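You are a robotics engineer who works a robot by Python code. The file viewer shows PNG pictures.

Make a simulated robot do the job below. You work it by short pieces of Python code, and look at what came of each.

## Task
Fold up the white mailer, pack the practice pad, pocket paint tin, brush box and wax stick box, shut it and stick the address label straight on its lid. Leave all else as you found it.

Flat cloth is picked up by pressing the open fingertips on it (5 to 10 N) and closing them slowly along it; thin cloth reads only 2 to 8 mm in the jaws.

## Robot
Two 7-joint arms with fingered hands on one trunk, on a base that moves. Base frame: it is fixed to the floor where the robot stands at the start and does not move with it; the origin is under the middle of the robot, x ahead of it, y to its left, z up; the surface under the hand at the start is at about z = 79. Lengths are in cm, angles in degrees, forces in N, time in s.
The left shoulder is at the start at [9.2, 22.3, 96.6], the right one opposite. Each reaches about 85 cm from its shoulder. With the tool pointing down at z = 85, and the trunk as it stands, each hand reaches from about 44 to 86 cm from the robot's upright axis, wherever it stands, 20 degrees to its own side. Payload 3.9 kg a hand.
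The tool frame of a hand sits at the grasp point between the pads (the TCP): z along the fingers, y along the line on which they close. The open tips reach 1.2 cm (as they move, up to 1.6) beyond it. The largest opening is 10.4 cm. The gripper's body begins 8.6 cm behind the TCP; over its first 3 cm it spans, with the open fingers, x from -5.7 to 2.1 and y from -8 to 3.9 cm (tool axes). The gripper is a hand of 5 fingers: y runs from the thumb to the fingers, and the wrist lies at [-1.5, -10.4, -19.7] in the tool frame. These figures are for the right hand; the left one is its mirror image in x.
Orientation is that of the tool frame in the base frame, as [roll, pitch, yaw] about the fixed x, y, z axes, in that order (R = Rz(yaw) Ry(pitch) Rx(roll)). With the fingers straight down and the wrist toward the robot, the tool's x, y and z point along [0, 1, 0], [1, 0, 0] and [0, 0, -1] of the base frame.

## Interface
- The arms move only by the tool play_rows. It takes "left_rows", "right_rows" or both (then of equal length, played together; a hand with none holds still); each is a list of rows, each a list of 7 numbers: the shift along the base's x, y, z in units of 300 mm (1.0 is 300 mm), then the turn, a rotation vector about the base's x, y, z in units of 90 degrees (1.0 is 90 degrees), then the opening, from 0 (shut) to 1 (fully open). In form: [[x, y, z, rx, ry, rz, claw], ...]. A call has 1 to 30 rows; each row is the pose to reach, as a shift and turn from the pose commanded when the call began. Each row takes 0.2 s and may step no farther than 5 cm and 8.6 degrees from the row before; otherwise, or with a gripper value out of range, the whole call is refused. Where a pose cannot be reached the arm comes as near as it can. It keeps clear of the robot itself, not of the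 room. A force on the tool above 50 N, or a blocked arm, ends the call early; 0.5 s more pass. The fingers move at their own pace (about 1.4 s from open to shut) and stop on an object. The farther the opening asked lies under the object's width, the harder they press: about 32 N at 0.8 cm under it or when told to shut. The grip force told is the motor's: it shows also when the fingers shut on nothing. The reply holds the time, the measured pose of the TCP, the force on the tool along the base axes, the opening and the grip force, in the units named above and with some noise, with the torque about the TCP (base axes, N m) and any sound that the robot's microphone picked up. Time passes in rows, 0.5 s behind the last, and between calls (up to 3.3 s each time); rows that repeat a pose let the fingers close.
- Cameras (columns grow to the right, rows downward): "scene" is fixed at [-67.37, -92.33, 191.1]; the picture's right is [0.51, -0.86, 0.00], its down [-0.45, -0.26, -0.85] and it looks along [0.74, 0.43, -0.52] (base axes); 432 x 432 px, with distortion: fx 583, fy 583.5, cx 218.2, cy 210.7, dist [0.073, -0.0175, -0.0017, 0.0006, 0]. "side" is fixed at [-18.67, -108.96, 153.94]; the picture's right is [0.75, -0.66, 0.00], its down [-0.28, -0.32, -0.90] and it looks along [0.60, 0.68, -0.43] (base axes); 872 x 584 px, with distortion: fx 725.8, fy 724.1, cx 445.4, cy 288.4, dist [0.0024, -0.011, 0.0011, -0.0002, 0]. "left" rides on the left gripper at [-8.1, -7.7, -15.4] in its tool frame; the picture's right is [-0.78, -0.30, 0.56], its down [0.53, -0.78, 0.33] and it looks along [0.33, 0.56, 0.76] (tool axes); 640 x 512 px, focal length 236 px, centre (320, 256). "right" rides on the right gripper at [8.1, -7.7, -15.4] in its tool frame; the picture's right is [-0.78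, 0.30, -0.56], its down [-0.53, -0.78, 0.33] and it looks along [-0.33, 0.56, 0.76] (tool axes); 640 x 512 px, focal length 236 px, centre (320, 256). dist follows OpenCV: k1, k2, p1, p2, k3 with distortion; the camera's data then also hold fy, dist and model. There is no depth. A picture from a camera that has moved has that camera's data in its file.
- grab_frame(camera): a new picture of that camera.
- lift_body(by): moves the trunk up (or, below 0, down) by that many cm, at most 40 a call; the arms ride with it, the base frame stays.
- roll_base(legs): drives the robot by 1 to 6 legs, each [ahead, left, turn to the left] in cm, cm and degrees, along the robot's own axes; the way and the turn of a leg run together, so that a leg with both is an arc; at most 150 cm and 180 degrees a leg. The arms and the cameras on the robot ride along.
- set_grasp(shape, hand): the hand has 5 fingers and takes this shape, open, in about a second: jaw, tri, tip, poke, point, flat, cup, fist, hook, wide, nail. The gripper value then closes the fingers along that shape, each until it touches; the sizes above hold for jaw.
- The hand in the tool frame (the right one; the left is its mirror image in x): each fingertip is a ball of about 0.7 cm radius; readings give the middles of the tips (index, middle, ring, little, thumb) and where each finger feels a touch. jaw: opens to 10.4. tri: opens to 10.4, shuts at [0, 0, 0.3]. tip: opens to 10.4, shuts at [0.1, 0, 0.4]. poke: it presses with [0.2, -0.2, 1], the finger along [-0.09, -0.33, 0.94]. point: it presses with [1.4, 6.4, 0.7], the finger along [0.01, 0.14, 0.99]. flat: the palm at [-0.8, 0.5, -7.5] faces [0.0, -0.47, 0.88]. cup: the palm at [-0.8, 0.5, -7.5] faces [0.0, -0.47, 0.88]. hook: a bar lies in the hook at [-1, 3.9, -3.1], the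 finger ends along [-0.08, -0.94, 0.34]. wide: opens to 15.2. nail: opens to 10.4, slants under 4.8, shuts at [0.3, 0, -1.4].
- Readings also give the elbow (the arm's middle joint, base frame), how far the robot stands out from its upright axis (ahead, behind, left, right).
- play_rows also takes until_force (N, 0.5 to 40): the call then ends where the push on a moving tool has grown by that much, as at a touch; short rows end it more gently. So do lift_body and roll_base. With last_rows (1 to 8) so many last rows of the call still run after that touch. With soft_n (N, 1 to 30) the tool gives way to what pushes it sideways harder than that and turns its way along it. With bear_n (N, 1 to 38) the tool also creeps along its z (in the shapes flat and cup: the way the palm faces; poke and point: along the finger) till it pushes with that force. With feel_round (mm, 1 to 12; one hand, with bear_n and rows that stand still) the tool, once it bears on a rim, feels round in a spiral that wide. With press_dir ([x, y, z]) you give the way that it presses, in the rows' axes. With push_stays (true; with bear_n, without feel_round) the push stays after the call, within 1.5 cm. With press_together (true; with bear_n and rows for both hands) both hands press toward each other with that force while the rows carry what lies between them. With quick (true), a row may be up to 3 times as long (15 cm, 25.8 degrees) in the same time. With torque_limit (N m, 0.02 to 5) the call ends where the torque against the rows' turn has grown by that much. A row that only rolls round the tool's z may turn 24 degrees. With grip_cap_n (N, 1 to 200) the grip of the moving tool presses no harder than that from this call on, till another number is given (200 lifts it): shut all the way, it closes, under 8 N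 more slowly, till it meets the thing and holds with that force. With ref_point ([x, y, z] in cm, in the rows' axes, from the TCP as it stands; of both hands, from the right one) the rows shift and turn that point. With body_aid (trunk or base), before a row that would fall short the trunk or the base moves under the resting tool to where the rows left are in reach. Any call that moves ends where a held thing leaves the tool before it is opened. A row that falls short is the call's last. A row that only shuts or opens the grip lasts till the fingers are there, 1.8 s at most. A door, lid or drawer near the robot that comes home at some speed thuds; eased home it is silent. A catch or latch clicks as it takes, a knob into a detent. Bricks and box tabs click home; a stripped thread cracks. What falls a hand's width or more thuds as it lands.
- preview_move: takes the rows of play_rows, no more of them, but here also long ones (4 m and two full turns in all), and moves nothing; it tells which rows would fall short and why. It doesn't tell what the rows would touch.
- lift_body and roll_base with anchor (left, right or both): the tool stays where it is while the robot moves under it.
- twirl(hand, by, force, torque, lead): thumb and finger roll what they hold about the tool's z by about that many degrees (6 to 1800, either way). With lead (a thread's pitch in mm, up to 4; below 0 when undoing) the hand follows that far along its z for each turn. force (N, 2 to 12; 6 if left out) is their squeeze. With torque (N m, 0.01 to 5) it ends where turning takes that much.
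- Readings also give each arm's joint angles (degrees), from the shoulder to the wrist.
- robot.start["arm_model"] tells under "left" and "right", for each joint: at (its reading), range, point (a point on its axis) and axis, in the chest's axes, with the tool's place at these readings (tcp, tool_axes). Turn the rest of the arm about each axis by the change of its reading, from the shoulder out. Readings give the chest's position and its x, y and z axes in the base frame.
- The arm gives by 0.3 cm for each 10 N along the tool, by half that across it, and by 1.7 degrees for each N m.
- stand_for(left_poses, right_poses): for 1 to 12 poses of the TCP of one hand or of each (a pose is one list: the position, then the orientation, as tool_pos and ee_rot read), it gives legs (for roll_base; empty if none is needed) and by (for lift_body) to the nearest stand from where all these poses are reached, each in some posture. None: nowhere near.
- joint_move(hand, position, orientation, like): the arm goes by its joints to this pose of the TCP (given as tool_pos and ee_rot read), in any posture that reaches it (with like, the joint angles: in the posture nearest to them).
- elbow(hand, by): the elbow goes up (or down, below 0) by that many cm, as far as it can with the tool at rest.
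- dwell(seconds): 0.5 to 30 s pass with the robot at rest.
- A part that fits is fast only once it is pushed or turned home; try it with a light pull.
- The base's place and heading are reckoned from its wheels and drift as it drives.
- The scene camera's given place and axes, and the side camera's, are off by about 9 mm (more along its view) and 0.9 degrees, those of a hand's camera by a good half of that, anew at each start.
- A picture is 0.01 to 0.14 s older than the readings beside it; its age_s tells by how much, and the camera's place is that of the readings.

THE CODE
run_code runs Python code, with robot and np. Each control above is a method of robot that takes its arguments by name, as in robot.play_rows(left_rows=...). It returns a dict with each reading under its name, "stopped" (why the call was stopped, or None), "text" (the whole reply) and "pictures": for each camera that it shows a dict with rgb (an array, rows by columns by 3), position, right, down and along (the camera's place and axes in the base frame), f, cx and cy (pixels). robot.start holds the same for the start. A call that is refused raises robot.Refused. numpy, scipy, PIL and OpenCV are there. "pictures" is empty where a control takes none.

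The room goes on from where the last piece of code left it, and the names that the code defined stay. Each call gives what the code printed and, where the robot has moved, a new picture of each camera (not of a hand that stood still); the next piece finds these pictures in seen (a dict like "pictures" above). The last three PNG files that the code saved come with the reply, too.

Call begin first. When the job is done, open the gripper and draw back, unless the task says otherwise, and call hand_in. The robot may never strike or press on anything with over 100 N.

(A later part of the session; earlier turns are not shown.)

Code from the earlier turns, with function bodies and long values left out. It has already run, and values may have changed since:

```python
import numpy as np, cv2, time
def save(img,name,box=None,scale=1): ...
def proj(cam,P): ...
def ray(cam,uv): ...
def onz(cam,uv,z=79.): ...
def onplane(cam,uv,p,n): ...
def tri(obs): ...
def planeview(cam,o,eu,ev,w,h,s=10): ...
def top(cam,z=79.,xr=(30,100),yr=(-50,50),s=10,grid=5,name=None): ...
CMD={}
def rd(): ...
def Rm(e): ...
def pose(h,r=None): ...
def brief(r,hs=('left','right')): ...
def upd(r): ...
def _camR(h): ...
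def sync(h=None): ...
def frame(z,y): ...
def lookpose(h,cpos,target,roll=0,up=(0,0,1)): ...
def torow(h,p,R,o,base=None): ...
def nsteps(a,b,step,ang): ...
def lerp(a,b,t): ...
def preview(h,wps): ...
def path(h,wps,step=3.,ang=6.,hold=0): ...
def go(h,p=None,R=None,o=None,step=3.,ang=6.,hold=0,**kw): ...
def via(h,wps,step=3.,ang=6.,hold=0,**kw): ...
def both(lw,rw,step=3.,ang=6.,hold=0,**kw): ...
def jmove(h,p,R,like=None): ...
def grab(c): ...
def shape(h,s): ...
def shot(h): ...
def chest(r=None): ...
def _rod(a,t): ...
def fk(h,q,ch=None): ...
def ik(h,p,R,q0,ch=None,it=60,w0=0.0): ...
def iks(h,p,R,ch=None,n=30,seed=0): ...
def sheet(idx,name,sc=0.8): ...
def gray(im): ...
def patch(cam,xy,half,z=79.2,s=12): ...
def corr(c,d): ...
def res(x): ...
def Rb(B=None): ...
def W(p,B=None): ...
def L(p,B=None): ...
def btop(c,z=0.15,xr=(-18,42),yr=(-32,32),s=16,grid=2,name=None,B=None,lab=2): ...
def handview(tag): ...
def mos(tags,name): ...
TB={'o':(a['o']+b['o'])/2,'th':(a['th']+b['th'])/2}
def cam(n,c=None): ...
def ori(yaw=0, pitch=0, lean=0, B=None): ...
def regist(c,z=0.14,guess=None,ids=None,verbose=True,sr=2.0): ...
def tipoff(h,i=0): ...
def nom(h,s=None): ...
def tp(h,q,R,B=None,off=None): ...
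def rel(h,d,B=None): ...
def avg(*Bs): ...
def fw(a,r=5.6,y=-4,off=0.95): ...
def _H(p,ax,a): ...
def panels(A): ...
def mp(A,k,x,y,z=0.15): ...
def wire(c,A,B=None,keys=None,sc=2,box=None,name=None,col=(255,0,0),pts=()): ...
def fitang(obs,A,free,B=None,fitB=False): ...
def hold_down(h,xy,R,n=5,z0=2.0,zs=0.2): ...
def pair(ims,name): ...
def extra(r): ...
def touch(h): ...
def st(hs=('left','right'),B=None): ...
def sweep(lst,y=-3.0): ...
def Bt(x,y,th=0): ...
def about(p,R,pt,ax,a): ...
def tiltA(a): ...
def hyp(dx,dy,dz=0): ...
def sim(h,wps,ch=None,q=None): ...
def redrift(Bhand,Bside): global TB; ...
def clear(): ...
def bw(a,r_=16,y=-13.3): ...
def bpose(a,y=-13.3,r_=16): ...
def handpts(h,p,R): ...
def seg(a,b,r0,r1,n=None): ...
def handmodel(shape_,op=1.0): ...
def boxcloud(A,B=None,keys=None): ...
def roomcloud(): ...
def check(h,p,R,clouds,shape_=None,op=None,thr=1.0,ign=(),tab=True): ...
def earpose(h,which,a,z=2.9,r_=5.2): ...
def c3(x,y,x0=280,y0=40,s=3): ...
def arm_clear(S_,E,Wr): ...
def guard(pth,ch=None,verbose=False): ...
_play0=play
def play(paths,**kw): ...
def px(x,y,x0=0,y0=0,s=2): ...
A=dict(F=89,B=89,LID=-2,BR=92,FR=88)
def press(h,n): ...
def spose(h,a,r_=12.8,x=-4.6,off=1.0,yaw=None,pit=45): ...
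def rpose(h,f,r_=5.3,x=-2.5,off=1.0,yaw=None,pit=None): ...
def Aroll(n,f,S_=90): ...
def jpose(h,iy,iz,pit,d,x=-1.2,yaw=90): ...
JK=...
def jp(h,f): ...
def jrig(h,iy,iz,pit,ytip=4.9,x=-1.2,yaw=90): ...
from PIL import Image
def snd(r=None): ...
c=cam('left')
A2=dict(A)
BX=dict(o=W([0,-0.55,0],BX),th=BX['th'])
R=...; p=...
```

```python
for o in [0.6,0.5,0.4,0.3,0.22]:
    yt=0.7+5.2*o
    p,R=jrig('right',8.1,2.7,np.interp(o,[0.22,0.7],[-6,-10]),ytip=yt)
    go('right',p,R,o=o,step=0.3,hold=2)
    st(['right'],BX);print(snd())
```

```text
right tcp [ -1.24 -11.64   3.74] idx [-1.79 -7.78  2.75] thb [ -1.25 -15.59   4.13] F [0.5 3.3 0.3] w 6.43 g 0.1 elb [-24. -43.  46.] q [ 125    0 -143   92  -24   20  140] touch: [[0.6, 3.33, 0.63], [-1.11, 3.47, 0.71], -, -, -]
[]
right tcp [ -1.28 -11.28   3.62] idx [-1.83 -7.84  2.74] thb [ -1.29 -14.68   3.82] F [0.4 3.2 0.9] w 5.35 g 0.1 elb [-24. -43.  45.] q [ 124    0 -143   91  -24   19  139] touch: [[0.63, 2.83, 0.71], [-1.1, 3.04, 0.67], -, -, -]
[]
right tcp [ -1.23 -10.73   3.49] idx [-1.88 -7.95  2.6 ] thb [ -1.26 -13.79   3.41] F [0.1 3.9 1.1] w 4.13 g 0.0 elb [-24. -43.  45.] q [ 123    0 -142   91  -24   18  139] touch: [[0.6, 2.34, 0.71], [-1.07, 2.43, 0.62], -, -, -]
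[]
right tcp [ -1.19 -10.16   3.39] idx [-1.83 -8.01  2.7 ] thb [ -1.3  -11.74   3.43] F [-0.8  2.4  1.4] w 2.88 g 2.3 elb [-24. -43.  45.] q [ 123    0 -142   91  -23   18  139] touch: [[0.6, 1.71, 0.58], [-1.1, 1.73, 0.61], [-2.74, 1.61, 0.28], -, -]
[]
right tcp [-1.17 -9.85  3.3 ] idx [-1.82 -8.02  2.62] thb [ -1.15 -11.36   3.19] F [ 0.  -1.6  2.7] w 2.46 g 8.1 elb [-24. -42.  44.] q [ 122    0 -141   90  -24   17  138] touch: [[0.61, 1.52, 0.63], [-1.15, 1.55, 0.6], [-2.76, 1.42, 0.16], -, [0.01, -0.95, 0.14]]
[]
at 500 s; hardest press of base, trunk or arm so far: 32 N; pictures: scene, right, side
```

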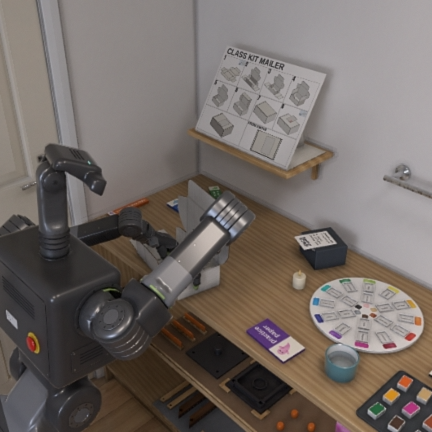

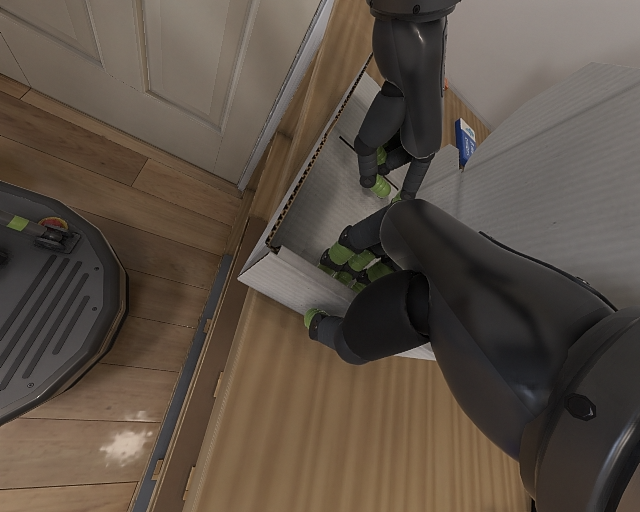

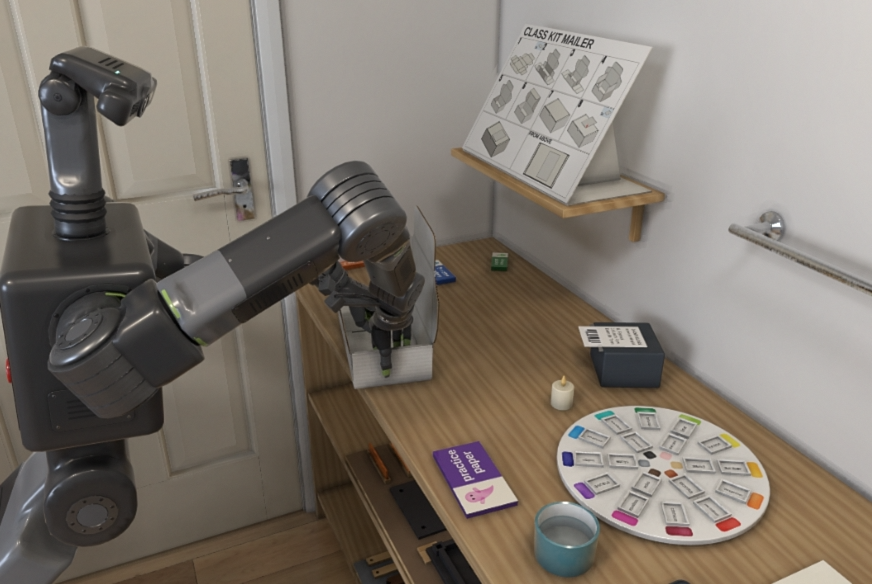

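```python
R=ori(90,-4);p=W([-1.2,-10.3,3.2],BX)
go('right',p,R,o=0.12,step=0.2,hold=3,grip_cap_n=25)
st(['right','left'],BX);print(snd())
p=W([-1.2,-10.5,3.2],BX)
go('right',p,R,o=0.0,step=0.2,hold=5)
st(['right','left'],BX);print(snd());print(rd()['text'][-400:])
c=cam('left');save(c['rgb'],'l.png',(340,60,640,340),3)
```

```text
right tcp [ -1.25 -10.43   3.17] idx [-1.92 -8.94  2.78] thb [ -1.34 -11.2    3.21] F [ 1.2 -1.4  3. ] w 1.93 g 24.7 elb [-24. -44.  44.] q [ 121    3 -141   92  -24   16  136] touch: [[0.68, 1.09, 0.39], [-1.09, 1.06, 0.43], [-2.8, 1.03, -0.01], -, [0.1, -0.56, 0.0]]
left tcp [-2.29  5.59  0.85] idx [3.96 4.8  0.92] thb [0.94 4.08 3.62] F [ 0.2 -2.1 13. ] w 9.61 g 0.1 elb [-41.  23.  11.] q [ 36  44 -34 117  33 -80  37] touch: [[-1.41, 6.76, 0.56], -, -, -, -]
[]
right tcp [ -1.35 -10.57   3.25] idx [-1.93 -9.3   2.91] thb [ -1.32 -11.18   3.27] F [-0.7 -0.9  1.2] w 1.29 g 25.3 elb [-24. -44.  44.] q [ 121    3 -141   92  -24   16  136] touch: [[0.47, 0.97, 0.37], [-1.12, 0.9, 0.34], [-2.75, 0.74, -0.14], [-4.33, 0.66, -1.11], [-0.01, -0.13, 0.01]]
left tcp [-2.3   5.68  0.73] idx [3.96 4.94 0.83] thb [0.93 4.17 3.5 ] F [-0.  -1.1 13.3] w 9.61 g 0.0 elb [-41.  23.  11.] q [ 36  44 -34 117  33 -80  37] touch: [[-1.38, 6.58, 0.49], -, -, -, -]
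[]
right_elbow: [28.65, -40.9, 122.9]
right joints allow a turn about the tool's z of: [10.0, -120.0]
trunk travel left (down, up): [-22.3, 16.9]
robot x, y, heading: [2.71, -9.38, -16.8]
stands out: [56.0, 40.7, 52.1, 29.4]
chest position: [2.45, -9.02, 110.66]
chest axes: [[0.9519, -0.2885, -0.1032], [0.29, 0.957, -0.0005], [0.0989, -0.0294, 0.9947]]
hardest press of base, trunk or arm so far: 32 N
at 503 s; hardest press of base, trunk or arm so far: 32 N; pictures: scene, right, side, l.png
```

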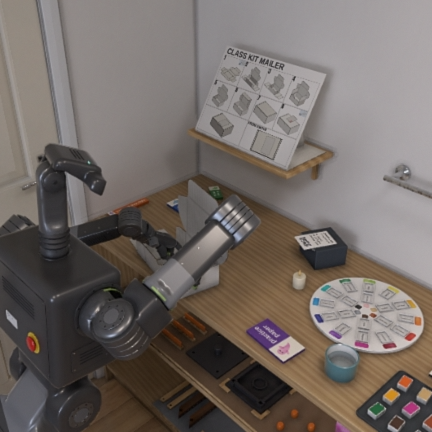

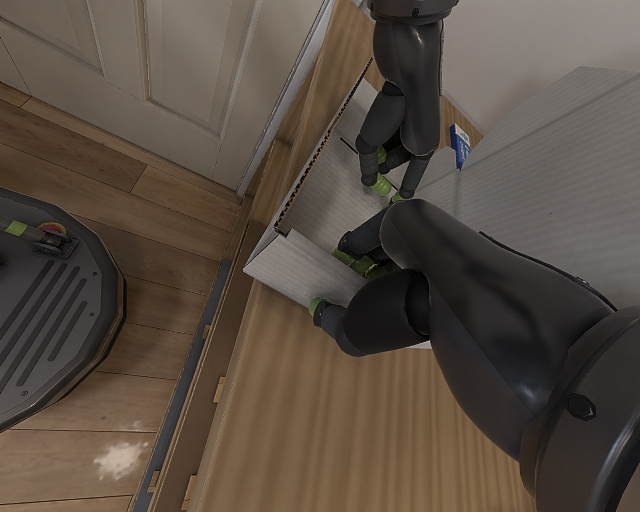

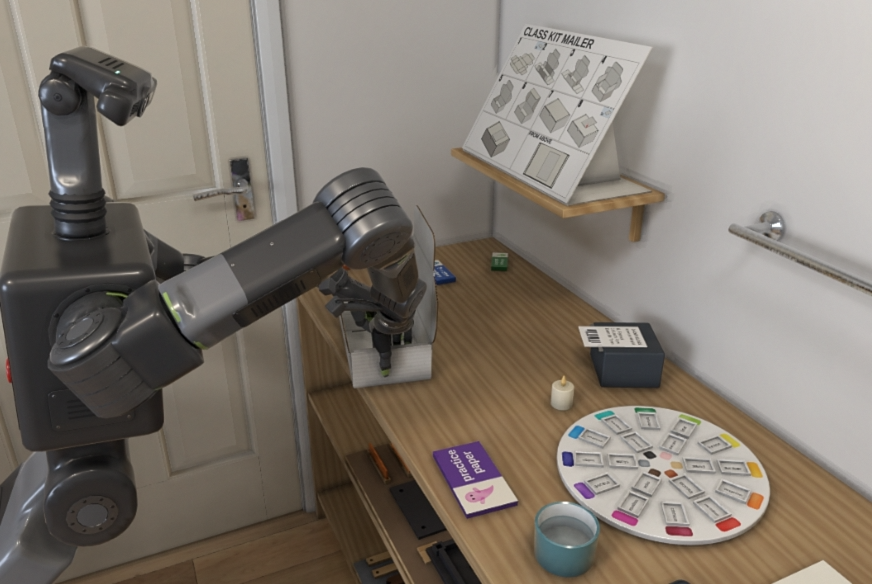

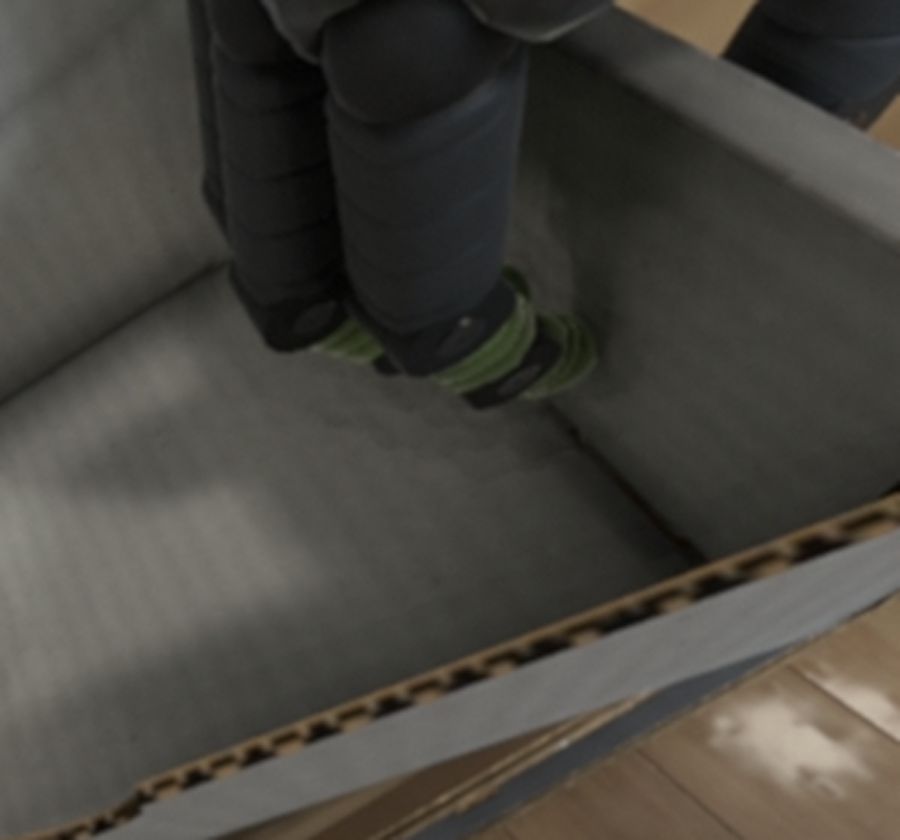

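```python
print(rd()['text'][:600])
print([k for k in rd().keys()])
for uv in [(340+578/3,60+437/3),(340+685/3,60+545/3),(281,322),(283,353)]:
    print(uv,L(onz(c,uv,79.2),BX))
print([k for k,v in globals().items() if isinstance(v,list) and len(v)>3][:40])
im=c['rgb'][170:270,490:600].astype(float);im=np.clip((im/255)**0.6*255*1.3,0,255).astype(np.uint8)
Image.fromarray(im).resize((880,800),Image.BICUBIC).save('l.png')
```

```text
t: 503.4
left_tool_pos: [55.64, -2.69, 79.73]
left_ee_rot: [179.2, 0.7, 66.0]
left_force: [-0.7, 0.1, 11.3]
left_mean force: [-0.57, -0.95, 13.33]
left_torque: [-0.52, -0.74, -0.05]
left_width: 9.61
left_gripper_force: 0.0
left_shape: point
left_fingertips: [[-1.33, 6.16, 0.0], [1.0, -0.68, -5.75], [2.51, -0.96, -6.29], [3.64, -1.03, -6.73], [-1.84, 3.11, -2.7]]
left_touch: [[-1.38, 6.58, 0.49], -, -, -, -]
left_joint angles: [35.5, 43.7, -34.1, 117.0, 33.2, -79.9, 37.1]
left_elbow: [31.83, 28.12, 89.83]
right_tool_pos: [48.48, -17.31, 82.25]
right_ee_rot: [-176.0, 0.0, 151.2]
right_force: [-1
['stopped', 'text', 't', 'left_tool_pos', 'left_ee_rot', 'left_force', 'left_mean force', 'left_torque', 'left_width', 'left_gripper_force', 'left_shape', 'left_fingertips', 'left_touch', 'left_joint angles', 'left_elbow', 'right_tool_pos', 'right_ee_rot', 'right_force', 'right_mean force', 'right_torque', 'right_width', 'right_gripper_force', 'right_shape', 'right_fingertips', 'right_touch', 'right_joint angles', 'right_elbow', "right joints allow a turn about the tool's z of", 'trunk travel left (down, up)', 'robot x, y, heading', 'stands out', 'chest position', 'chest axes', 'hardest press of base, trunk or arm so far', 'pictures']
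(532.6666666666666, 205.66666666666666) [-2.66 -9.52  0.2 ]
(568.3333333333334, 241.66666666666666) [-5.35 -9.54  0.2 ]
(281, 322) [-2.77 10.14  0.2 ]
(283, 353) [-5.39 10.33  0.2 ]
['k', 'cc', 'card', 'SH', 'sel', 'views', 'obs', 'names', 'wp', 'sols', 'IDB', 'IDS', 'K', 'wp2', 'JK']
at 503 s; hardest press of base, trunk or arm so far: 32 N; pictures: l.png
```

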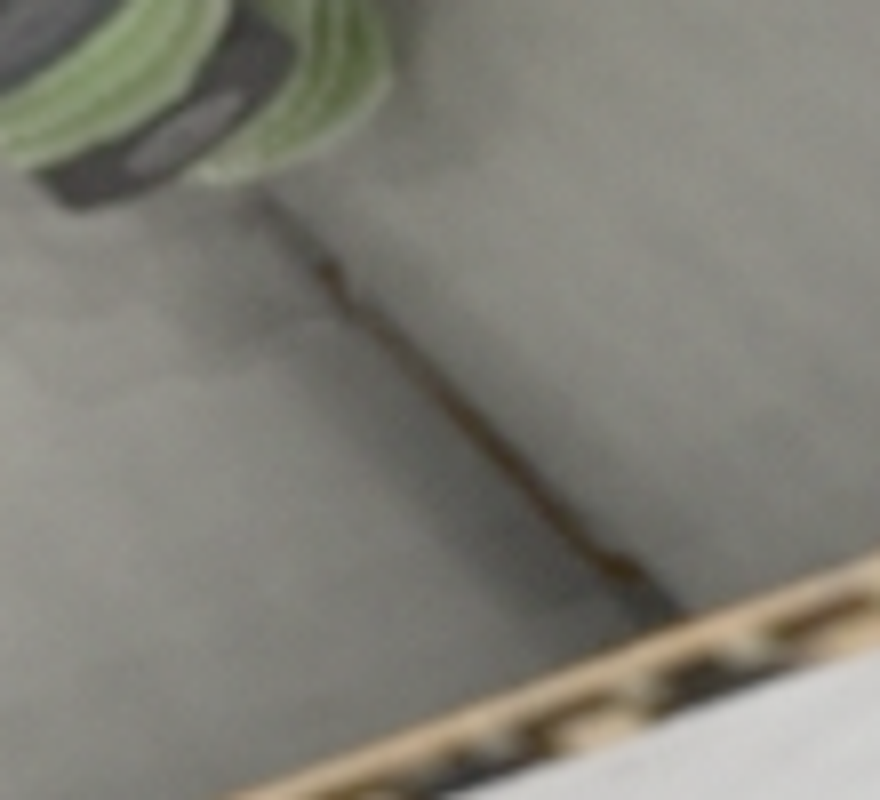

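```python
KNOWN=set(rd().keys())
SND=[]
if not hasattr(robot,'_pr0'):
    try:
        robot._pr0=robot.play_rows
        def _pr(*a,**k):
            r=robot._pr0(*a,**k)
            for kk in r:
                if kk not in KNOWN and not kk.startswith(('left_','right_','left ','right ')):
                    SND.append((r.get('t'),kk,r[kk]));print('  >>',r.get('t'),kk,r[kk])
            for l in r['text'].split('\n'):
                if ':' not in l or any(w in l.lower() for w in('sound','click','thud','crack')): print('  >>',l)
            return r
        robot.play_rows=_pr
    except Exception as e: print('wrap failed',e)
import dis
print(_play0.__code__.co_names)
R=ori(90,-4);p=W([-1.2,-10.5,3.1],BX)
go('right',p,R,o=0.0,step=0.2,hold=5,grip_cap_n=35)
st(['right','left'],BX)
```

```text
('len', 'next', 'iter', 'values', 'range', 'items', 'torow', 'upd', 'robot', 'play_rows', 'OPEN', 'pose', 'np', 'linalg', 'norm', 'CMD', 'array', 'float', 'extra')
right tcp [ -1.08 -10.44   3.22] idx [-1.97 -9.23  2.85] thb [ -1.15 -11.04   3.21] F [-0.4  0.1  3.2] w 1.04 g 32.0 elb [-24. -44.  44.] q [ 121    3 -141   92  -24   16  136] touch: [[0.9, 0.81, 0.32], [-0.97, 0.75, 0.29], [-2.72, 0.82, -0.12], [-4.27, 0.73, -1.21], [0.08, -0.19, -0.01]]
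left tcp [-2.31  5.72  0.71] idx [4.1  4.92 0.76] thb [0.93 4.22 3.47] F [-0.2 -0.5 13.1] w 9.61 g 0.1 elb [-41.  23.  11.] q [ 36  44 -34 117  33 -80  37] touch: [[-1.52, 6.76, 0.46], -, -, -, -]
at 505 s; hardest press of base, trunk or arm so far: 32 N; pictures: scene, side
```

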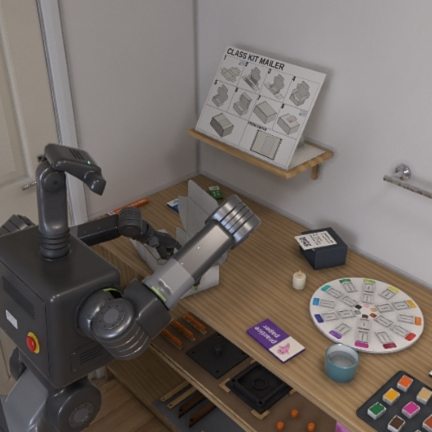

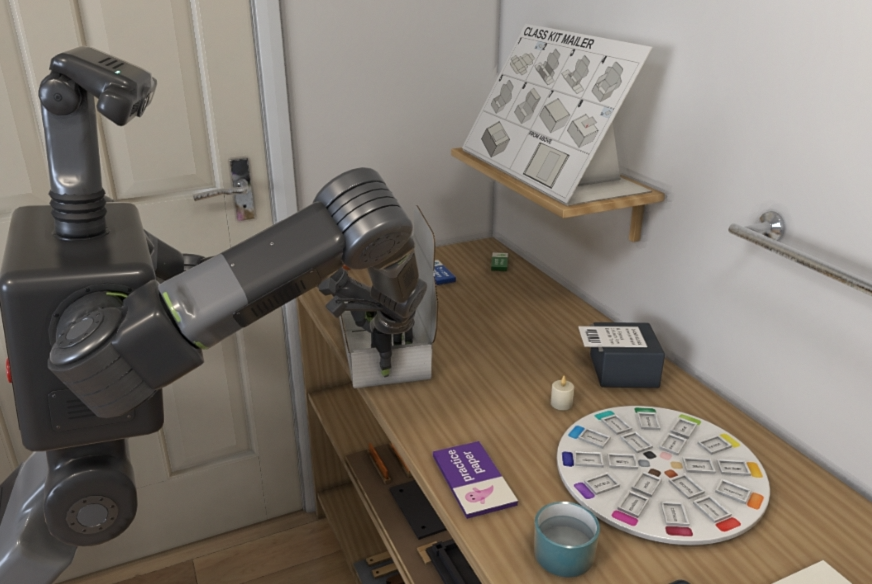

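```python
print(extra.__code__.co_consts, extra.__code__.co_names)
c0=cam('left')
go('right',p,R,o=0.3,step=0.2,hold=5)
st(['right','left'],BX)
c=cam('left')
def enh(c,b,s=4,g=0.6):
    im=c['rgb'][b[1]:b[3],b[0]:b[2]].astype(float);im=np.clip((im/255)**g*255*1.2,0,255).astype(np.uint8)
    return Image.fromarray(im).resize(((b[2]-b[0])*s,(b[3]-b[1])*s),Image.BICUBIC)
a,b=enh(c0,(470,60,640,280),4),enh(c,(470,60,640,280),4)
o=Image.new('RGB',(a.width*2,a.height));o.paste(a,(0,0));o.paste(b,(a.width,0));o.save('l.png')
```

```text
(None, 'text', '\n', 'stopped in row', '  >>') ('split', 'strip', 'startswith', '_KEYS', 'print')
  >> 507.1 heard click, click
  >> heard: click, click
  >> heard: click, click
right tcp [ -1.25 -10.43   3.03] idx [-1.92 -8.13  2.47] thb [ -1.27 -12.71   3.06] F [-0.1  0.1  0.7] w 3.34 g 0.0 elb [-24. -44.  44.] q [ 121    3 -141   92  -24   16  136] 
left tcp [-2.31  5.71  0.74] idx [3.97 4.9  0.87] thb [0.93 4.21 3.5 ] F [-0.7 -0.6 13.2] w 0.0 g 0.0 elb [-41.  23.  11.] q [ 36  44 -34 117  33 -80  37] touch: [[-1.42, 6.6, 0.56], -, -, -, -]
at 507 s; hardest press of base, trunk or arm so far: 32 N; pictures: scene, right, left, side, l.png
```

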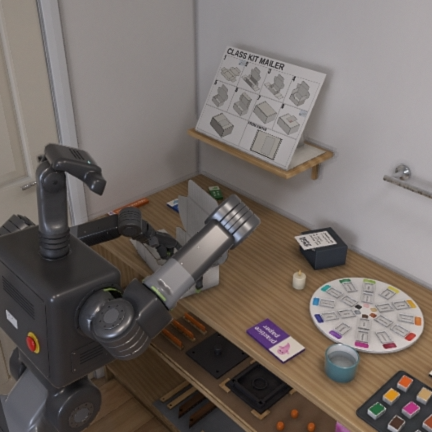

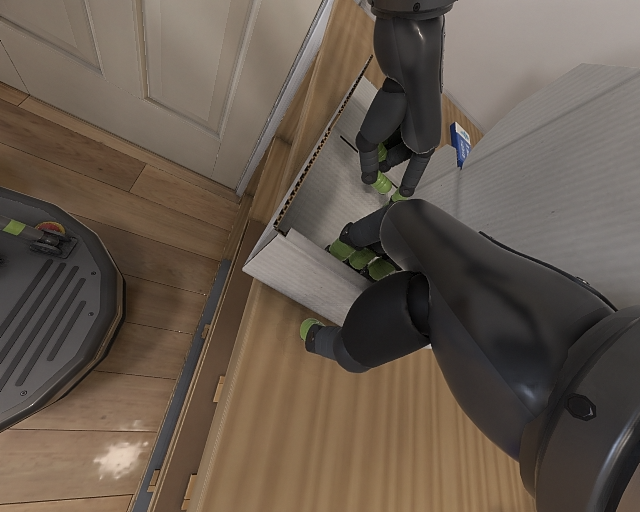

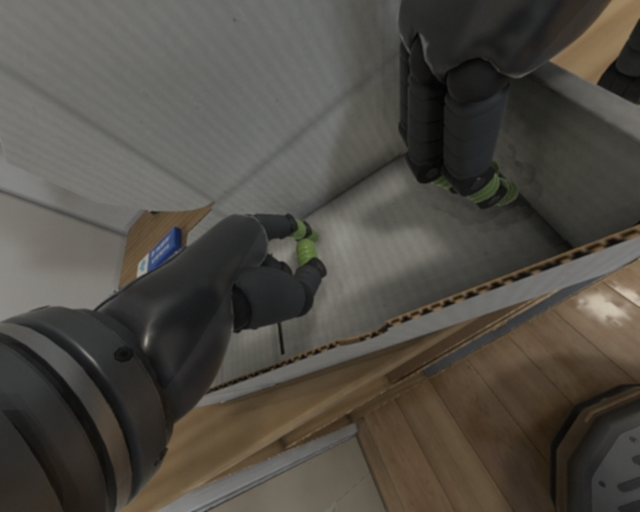

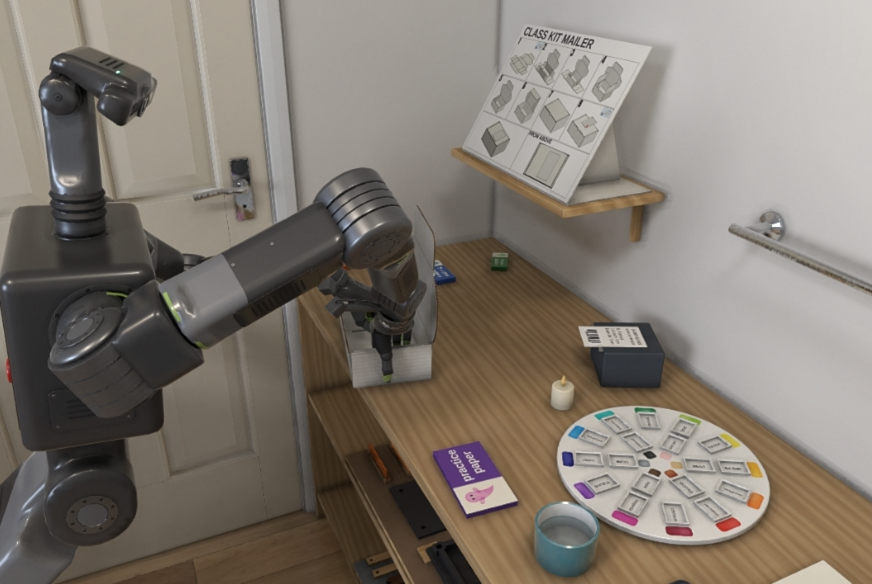

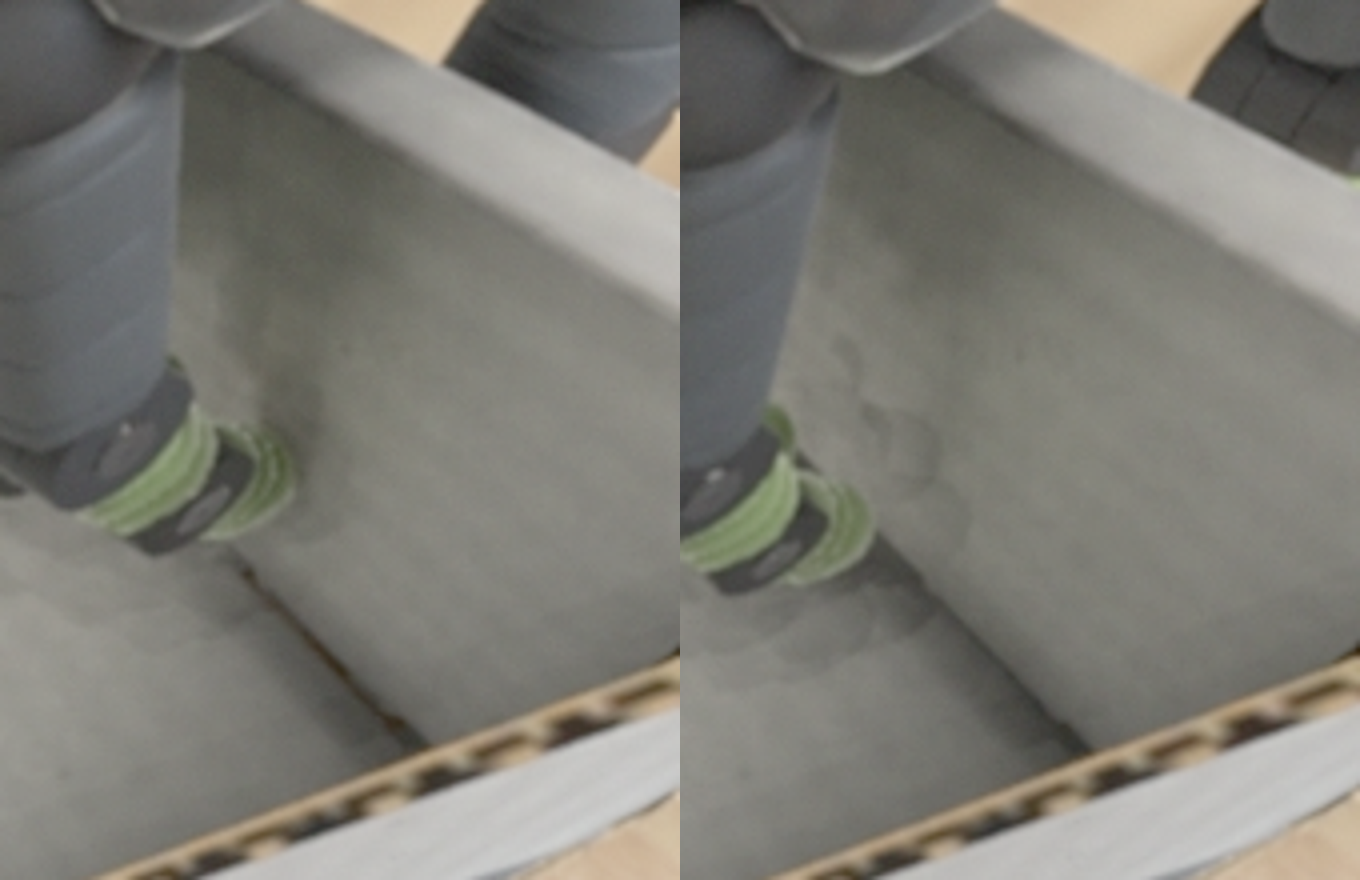

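```python
def _pr(*a,**k):
    r=robot._pr0(*a,**k)
    if 'heard' in r: SND.append((r.get('t'),r['heard']))
    return r
robot.play_rows=_pr
A.update(Aroll('R',180));A['FR']=90;A['BR']=90;A['F']=90;A['B']=90
go('right',W([-1.2,-10.5,12],BX),ori(90,-4),o=0.3,step=1.5)
st(['right'],BX)
pL,RL=CMD['left']
go('left',pL+[0,0,2],RL,step=0.5)
go('left',pL+[0,0,12],RL,step=2)
st(['left'],BX)
print(clear())
```

```text
right tcp [ -1.43 -10.57  11.97] idx [-2.11 -8.28 11.41] thb [ -1.45 -12.86  12.  ] F [-0.3 -0.2 -1.3] w 3.34 g 0.1 elb [-27. -45.  49.] q [ 132    6 -138   94  -20   24  138] 
left tcp [-2.45  5.81 11.81] idx [ 3.84  5.08 11.67] thb [ 0.89  4.3  14.44] F [0.8 0.4 0.2] w 9.59 g 0.0 elb [-35.  22.  15.] q [ 51  42 -30 120  45 -99  37] 
left arm axis to handle 18.3 to door 22.5
None
at 512 s; hardest press of base, trunk or arm so far: 32 N; pictures: scene, right, left, side
```

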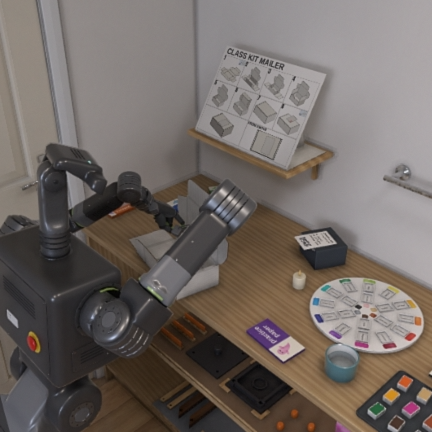

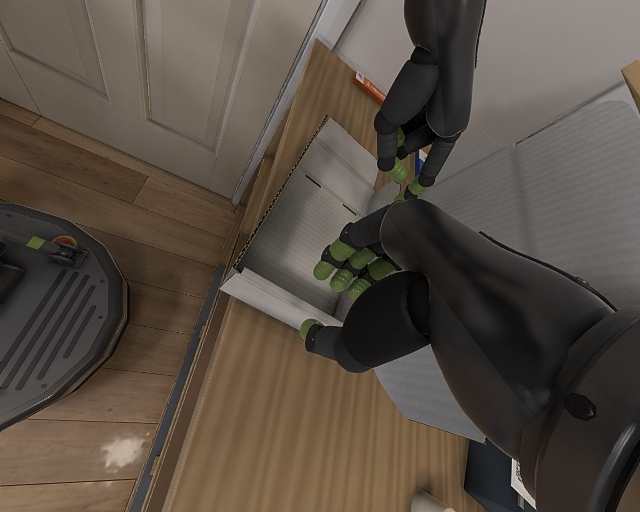

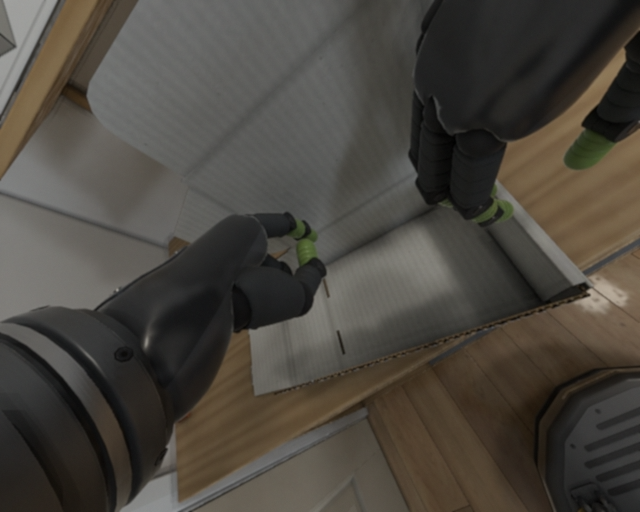

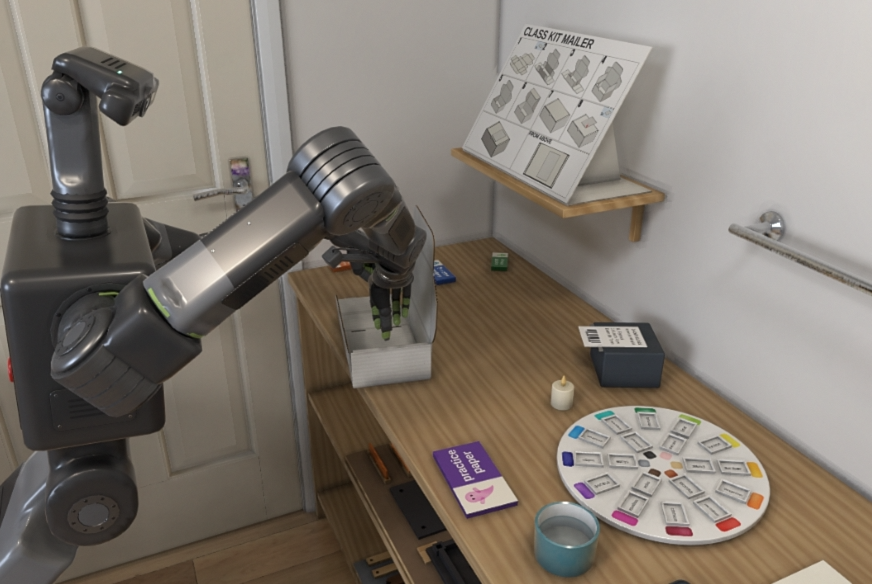

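```python
BXcur=dict(BX)
print(L(BX['o'],TB),BX['th']-TB['th'])
print('right to front wall')
q=sim('right',[(W([-1.2,-10.5,14],BX),ori(y,0)) for y in (90,70)]+[(W([-5,-8,14],BX),ori(y,0)) for y in (50,30)]+[(W([-7.5,-2,14],BX),ori(10,0)),(W([-7.5,0,4.5],BX),ori(0,0))])
for tgt in [(-2.5,-12,45)]:
    Bn=Bt(*tgt)
    q2=sim('right',[(W([-7.5,0,4.5],Bt(np.interp(t,[0,1],[-7.9,tgt[0]]),np.interp(t,[0,1],[-5.9,tgt[1]]),np.interp(t,[0,1],[-12.4,tgt[2]]))),ori(0,0,B=Bt(0,0,np.interp(t,[0,1],[-12.4,tgt[2]])))) for t in (0.33,0.66,1)],q=q)
    BX=Bn
    print('hold');sim('right',[tp('right',[3.9,-4.5,0.8],ori(0,-3),off=tipoff('right'))],q=q2)
    print('earB');ql=sim('left',[earpose('left','B',a) for a in (-14,45,90,132)])
    print('earF');ql=sim('left',[earpose('left','F',a) for a in (-14,45,90,132)],q=ql)
    print('side');ql=sim('left',[spose('left',a) for a in (-13,30,60,95)],q=ql)
    print('roll');ql=sim('left',[rpose('left',a) for a in (15,50,90,130)],q=ql)
    print('jaw');ql=sim('left',[jrig('left',8,3,-10),(W([-1.2,10.5,3.2]),ori(-90,-4))],q=ql)
    BX=BXcur
```

```text
[-7.97 -5.89  0.  ] -12.40634379037898
right to front wall
  right [ 133.    9. -135.   96.  -20.   24.  137.] err 0.0 elb [-27. -48.  49.] wr [-12. -26.  34.]
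  right [ 143.    0. -145.  103.  -13.    9.  155.] err 0.0 elb [-30. -43.  54.] wr [-16. -26.  34.]
  right [ 155.  -17. -147.  109.   69.   -3.  107.] err 0.03 elb [-37. -33.  57.] wr [-22. -20.  34.]
  right [ 158.  -21. -144.  109.   96.  -15.  103.] err 0.02 elb [-38. -31.  57.] wr [-24. -17.  34.]
  right [ 146.  -23. -128.   94.  103.  -49.  110.] err 0.01 elb [-34. -29.  53.] wr [-26.  -7.  34.]
  right [ 116.  -23. -120.   84.   79.  -72.  123.] err 0.0 elb [-26. -29.  40.] wr [-26.  -4.  24.]
  right [ 119.  -11. -124.   97.   68.  -58.  113.] err 0.0 elb [-24. -36.  42.] wr [-24. -11.  24.]
  right [ 120.    0. -129.  102.   59.  -42.   98.] err 0.01 elb [-24. -42.  43.] wr [-20. -19.  24.]
  right [ 124.    5. -140.   98.   67.  -16.   71.] err 0.01 elb [-24. -45.  45.] wr [-14. -26.  24.]
hold
  right [ 105.    1. -129.   63.  111.  -28.   13.] err 0.01 elb [-21. -42.  35.] wr [ -3. -22.  22.]
earB
  left [ 22.  63. -17. 107.  80. -55. -21.] err 0.0 elb [-48.  30.  17.] wr [-20.  20.  20.]
  left [  4.  63. -11. 126.  51. -45.  13.] err 0.01 elb [-53.  30.  16.] wr [-27.  14.  18.]
  left [ -1.  41. -13. 133.  13. -53.  29.] err 0.0 elb [-55.  22.   6.] wr [-31.   6.  14.]
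  left [  7.  33. -19. 129.   7. -59.  29.] err 0.01 elb [-52.  18.   3.] wr [-29.   2.  14.]
earF
  left [-16.  11. -37. 144. -47. -75.  40.] err 1.19 elb [-65.   6.   0.] wr [-43. -10.  14.]
  left [-11.  27. -20. 144. -14. -67.  35.] err 1.03 elb [-61.  15.   2.] wr [-38.  -1.  14.]
  left [ -2.  36. -17. 139.   6. -61.  31.] err 0.0 elb [-56.  20.   4.] wr [-34.   2.  15.]
  left [  6.  39. -21. 133.  15. -57.  26.] err 0.01 elb [-52.  21.   5.] wr [-30.   2.  15.]
side
  left [-41.   9.   5. 123. -25.   7.  35.] err 0.01 elb [-76.   6.   8.] wr [-47.   6.  -2.]
  left [-45.  29.   7. 139. -19.  -6.  43.] err 0.0 elb [-75.  17.  12.] wr [-46.   9.   8.]
  left [-36.  44.   4. 144. -12. -18.  47.] err 0.12 elb [-68.  24.  12.] wr [-42.   9.  13.]
  left [ -8.  52. -15. 141.  -4. -28.  47.] err 0.01 elb [-57.  26.  11.] wr [-35.   6.  15.]
roll
  left [ -3.  58. -15. 138.   2. -27.  49.] err 0.01 elb [-55.  28.  13.] wr [-33.   8.  16.]
  left [ 30.  68. -40. 132.  33. -32.  36.] err 0.01 elb [-47.  31.  19.] wr [-28.   8.  21.]
  left [ 56.  58. -53. 123.  61. -59.  18.] err 0.0 elb [-39.  28.  20.] wr [-21.   5.  26.]
  left [ 70.  44. -60. 108.  70. -87.  17.] err 0.02 elb [-31.  22.  21.] wr [-14.  -1.  29.]
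jaw
  left [ 63.  50. -58. 112.  68. -75.   9.] err 0.02 elb [-35.  25.  20.] wr [-16.   2.  26.]
  left [ 60.  50. -58. 112.  65. -68.   9.] err 0.0 elb [-35.  25.  19.] wr [-16.   2.  24.]
at 512 s; hardest press of base, trunk or arm so far: 32 N; pictures: none, as the robot has not moved
```

```python
ch=hyp(-8,-5)
tgt=(-4,-14,35);BX=Bt(*tgt)
q=[116,-23,-120,84,79,-72,123]
print('hold');sim('right',[(W([-7.5,0,4.5]),ori(0,0)),tp('right',[3.9,-4.5,0.8],ori(0,-3),off=tipoff('right')),tp('right',[3.9,-4.5,0.8],ori(-10,-3),off=tipoff('right'))],ch=ch,q=[120,0,-129,102,59,-42,98])
print('earB');ql=sim('left',[earpose('left','B',a) for a in (-14,45,90,132)],ch=ch)
print('earF');ql=sim('left',[earpose('left','F',a) for a in (-14,45,90,132)],q=ql,ch=ch)
print('side');ql=sim('left',[spose('left',a) for a in (-13,30,60,95)],q=ql,ch=ch)
print('roll');ql=sim('left',[rpose('left',a) for a in (15,50,90,130)],q=ql,ch=ch)
print('jaw');ql=sim('left',[jrig('left',8,3,-10),(W([-1.2,10.5,3.2]),ori(-90,-4))],q=ql,ch=ch)
BX=BXcur
print(JK)
```

```text
hold
  right [ 117.   -1. -136.   82.   84.  -24.   61.] err 0.02 elb [-31. -46.  42.] wr [-18. -26.  24.]
  right [  95.  -10. -121.   34.  111.  -39.    8.] err 0.02 elb [-30. -41.  30.] wr [ -7. -24.  22.]
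  right [  98.  -12. -128.   37.  107.  -38.   27.] err 0.02 elb [-30. -40.  31.] wr [ -8. -22.  22.]
earB
  left [ 49.  47. -25.  70.  86. -72. -52.] err 0.02 elb [-45.  19.  15.] wr [-15.  20.  20.]
  left [ 27.  55. -19.  97.  78. -52. -26.] err 0.0 elb [-53.  22.  14.] wr [-24.  15.  18.]
  left [ 15.  48. -15. 111.  46. -41.   4.] err 0.01 elb [-57.  20.   9.] wr [-29.   8.  14.]
  left [ 20.  40. -18. 109.  36. -46.   9.] err 0.0 elb [-54.  16.   7.] wr [-27.   4.  14.]
earF
  left [ -7.  27. -13. 141.  -5. -68.  31.] err 0.02 elb [-67.  10.   2.] wr [-43.  -4.  15.]
  left [ -1.  41.  -8. 131.  19. -55.  25.] err 0.01 elb [-63.  17.   6.] wr [-38.   3.  15.]
  left [ 11.  48. -15. 120.  37. -46.  15.] err 0.0 elb [-58.  20.   9.] wr [-32.   5.  15.]
  left [ 20.  48. -23. 114.  47. -43.   5.] err 0.02 elb [-55.  20.  10.] wr [-29.   5.  15.]
side
  left [-25.  41.  -2. 109.  28.   9.   7.] err 0.02 elb [-73.  17.   9.] wr [-45.  12.  -2.]
  left [-30.  57.   7. 120.  34.   5.  15.] err 0.0 elb [-71.  23.  16.] wr [-43.  14.   8.]
  left [-20.  67.   2. 122.  38.   1.  20.] err 0.0 elb [-66.  26.  19.] wr [-39.  13.  13.]
  left [ 14.  67. -27. 119.  41.  -5.  21.] err 0.02 elb [-59.  26.  18.] wr [-33.   9.  15.]
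roll
  left [ 32.  72. -45. 114.  47.  -1.  21.] err 0.02 elb [-56.  27.  22.] wr [-31.  11.  16.]
  left [ 81.  70. -92. 107. 114. -12. -36.] err 0.03 elb [-50.  26.  28.] wr [-25.  10.  21.]
  left [  98.   59. -103.   98.  102.  -35.  -18.] err 0.0 elb [-43.  23.  31.] wr [-19.   6.  26.]
  left [ 105.   43. -108.   86.  101.  -60.  -10.] err 0.01 elb [-37.  17.  35.] wr [-13.  -1.  29.]
jaw
  left [ 100.   49. -106.   89.  102.  -51.  -20.] err 0.0 elb [-39.  19.  32.] wr [-15.   2.  26.]
  left [  97.   48. -105.   88.  103.  -45.  -22.] err 0.01 elb [-39.  19.  31.] wr [-15.   2.  24.]
[(0, 15.5, 12.3, 38, 11.7), (45, 7.6, 12.0, 33, 11.7), (70, 5.9, 10.3, 26, 11.7), (90, 5.3, 8.5, 19, 11.2), (115, 5.4, 6.1, 10, 8.0), (135, 6.2, 4.4, 0, 5.7), (155, 7.6, 3.5, -8, 4.3), (180, 9.3, 3.3, -13, 2.6)]
at 512 s; hardest press of base, trunk or arm so far: 32 N; pictures: none, as the robot has not moved
```

```python
pk=(W([-24,8,17],TB),ori(0,5,B=TB))
sim('left',[pk])
go('left',*pk,step=2.5)
st(['left'],TB);clear()
wps=[(W([-1.2,-10.5,14],BX),ori(90,0),0.45),(W([-4,-9,14],BX),ori(50,0),0.45),(W([-7.5,-3,14],BX),ori(10,0),0.45),(W([-7.5,0,12],BX),ori(0,0),0.45)]
print(preview('right',wps))
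```

```text
left [ 25.  66.   8. 144.  67. -99.  46.] err 1.96 elb [-48.  31.  19.] wr [-34.  11.  37.]
  >> left hand out of reach, approached as far as the arm can: row 6 (row 6: joint 4 at its end (1 is at the shoulder); short by 1.8 cm and 1.0 degrees)
left tcp [-20.3    6.    15.49] idx [-14.16   4.48  15.85] thb [-17.4    4.07  18.36] F [-0.1 -0.1  0. ] w 9.59 g 0.0 elb [-45.  29.  18.] q [ 33  62  -8 144  57 -99  48] 
left arm axis to handle 14.7 to door 14.9
Traceback (most recent call last):
  File "code91", line 6, in <module>
    print(preview('right',wps))
          ~~~~~~~^^^^^^^^^^^^^
ValueError: too many values to unpack (expected 2)
at 514 s; hardest press of base, trunk or arm so far: 32 N; pictures: scene, left, side
```

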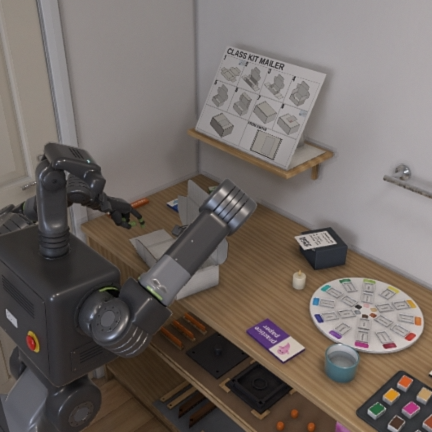

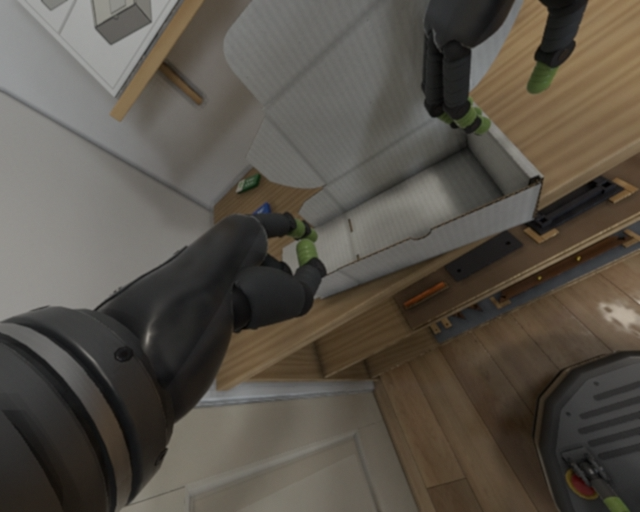

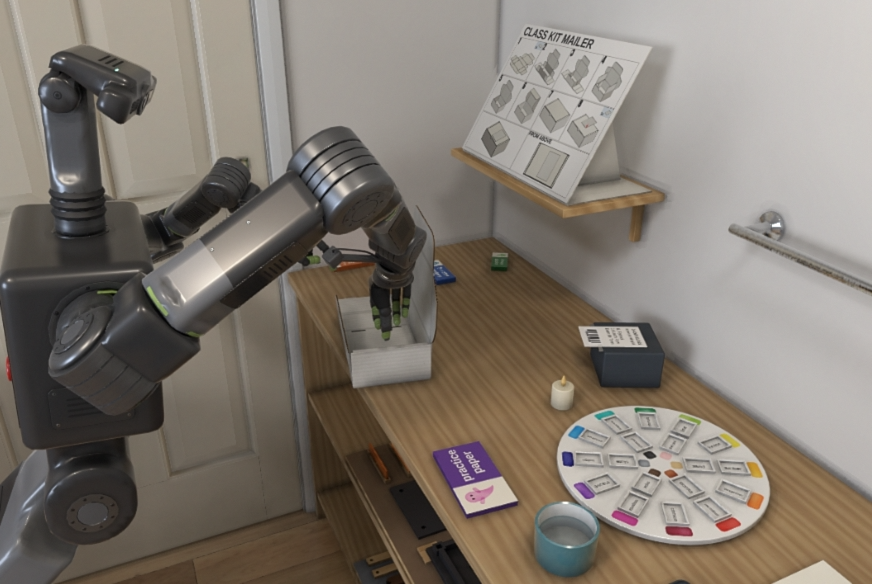

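```python
sync()
r=robot.roll_base(legs=[[-8,-5,0]]);upd(r);sync()
print(r['stopped'],r['robot x, y, heading'],L([*r['robot x, y, heading'][:2],79],TB))
st(['left','right'],TB);clear()
wps=[(W([-8,-12,14],BX),ori(70,0)),(W([-8,-9,14],BX),ori(45,0)),(W([-7.5,-3,14],BX),ori(10,0)),(W([-7.5,0,12],BX),ori(0,0))]
print(preview('right',wps))
```

```text
None [-6.44, -11.53, -17.0] [-65.77 -26.48   0.  ]
left tcp [-28.46   1.01  15.57] idx [-22.32  -0.51  15.92] thb [-25.56  -0.92  18.44] F [0.4 0.5 0.5] w 9.59 g 0.0 elb [-53.  24.  18.] q [ 34  62  -8 144  57 -99  48] 
right tcp [-19.26 -20.89  11.89] idx [-19.42 -18.51  11.33] thb [-19.77 -23.11  11.93] F [-0.9  0.5 -0.5] w 3.34 g 0.1 elb [-35. -50.  49.] q [ 132    6 -138   94  -20   24  138] 
left arm axis to handle 23.7 to door 19.9
right hand would fall short: row 2, 3, 4 (row 2: joint 3, 7 at its end (1 is at the shoulder); short by 1.6 cm and 14.0 degrees; no clear posture reaches the last pose from here; it does with the base 7.1 cm ahead and 7.1 to the left; it does with the tool turned by [14.0, 4.0, 0.0] degrees about the base axes; with body_aid the robot looks for a place from which the rows are in reach)
right fingertips at the last pose, as now bent (base frame): [[50.4, -5.5, 90.6], [49.5, -7.1, 90.6], [48.7, -8.5, 91.0], [48.2, -9.9, 92.3], [46.0, -3.9, 90.8]]
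{'stopped': None, 'text': 'right hand would fall short: row 2, 3, 4 (row 2: joint 3, 7 at its end (1 is at the shoulder); short by 1.6 cm and 14.0 degrees; no clear posture reaches the last pose from here; it does with the base 7.1 cm ahead and 7.1 to the left; it does with the tool turned by [14.0, 4.0, 0.0] degrees about the base axes; with body_aid the robot looks for a place from which the rows are in reach)\nright fingertips at the last pose, as now bent (base frame): [[50.4, -5.5, 90.6], [49.5, -7.1, 90.6], [48.7, -8.5, 91.0], [48.2, -9.9, 92.3], [46.0, -3.9, 90.8]]', 'right hand would fall short': 'row 2, 3, 4 (row 2: joint 3, 7 at its end (1 is at the shoulder); short by 1.6 cm and 14.0 degrees; no clear posture reaches the last pose from here; it does with the base 7.1 cm ahead and 7.1 to the left; it does with the tool turned by [14.0, 4.0, 0.0] degrees about the base axes; with body_aid the robot looks for a place from which the rows are in reach)', 'right fingertips at the last pose, as now bent (base frame)': [[50.4, -5.5, 90.6], [49.5, -7.1, 90.6], [48.7, -8.5, 91.0], [48.2, -9.9, 92.3], [46.0, -3.9, 90.8]], 'pictures': {}}
at 515 s; hardest press of base, trunk or arm so far: 32 N; pictures: scene, right, left, side
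```

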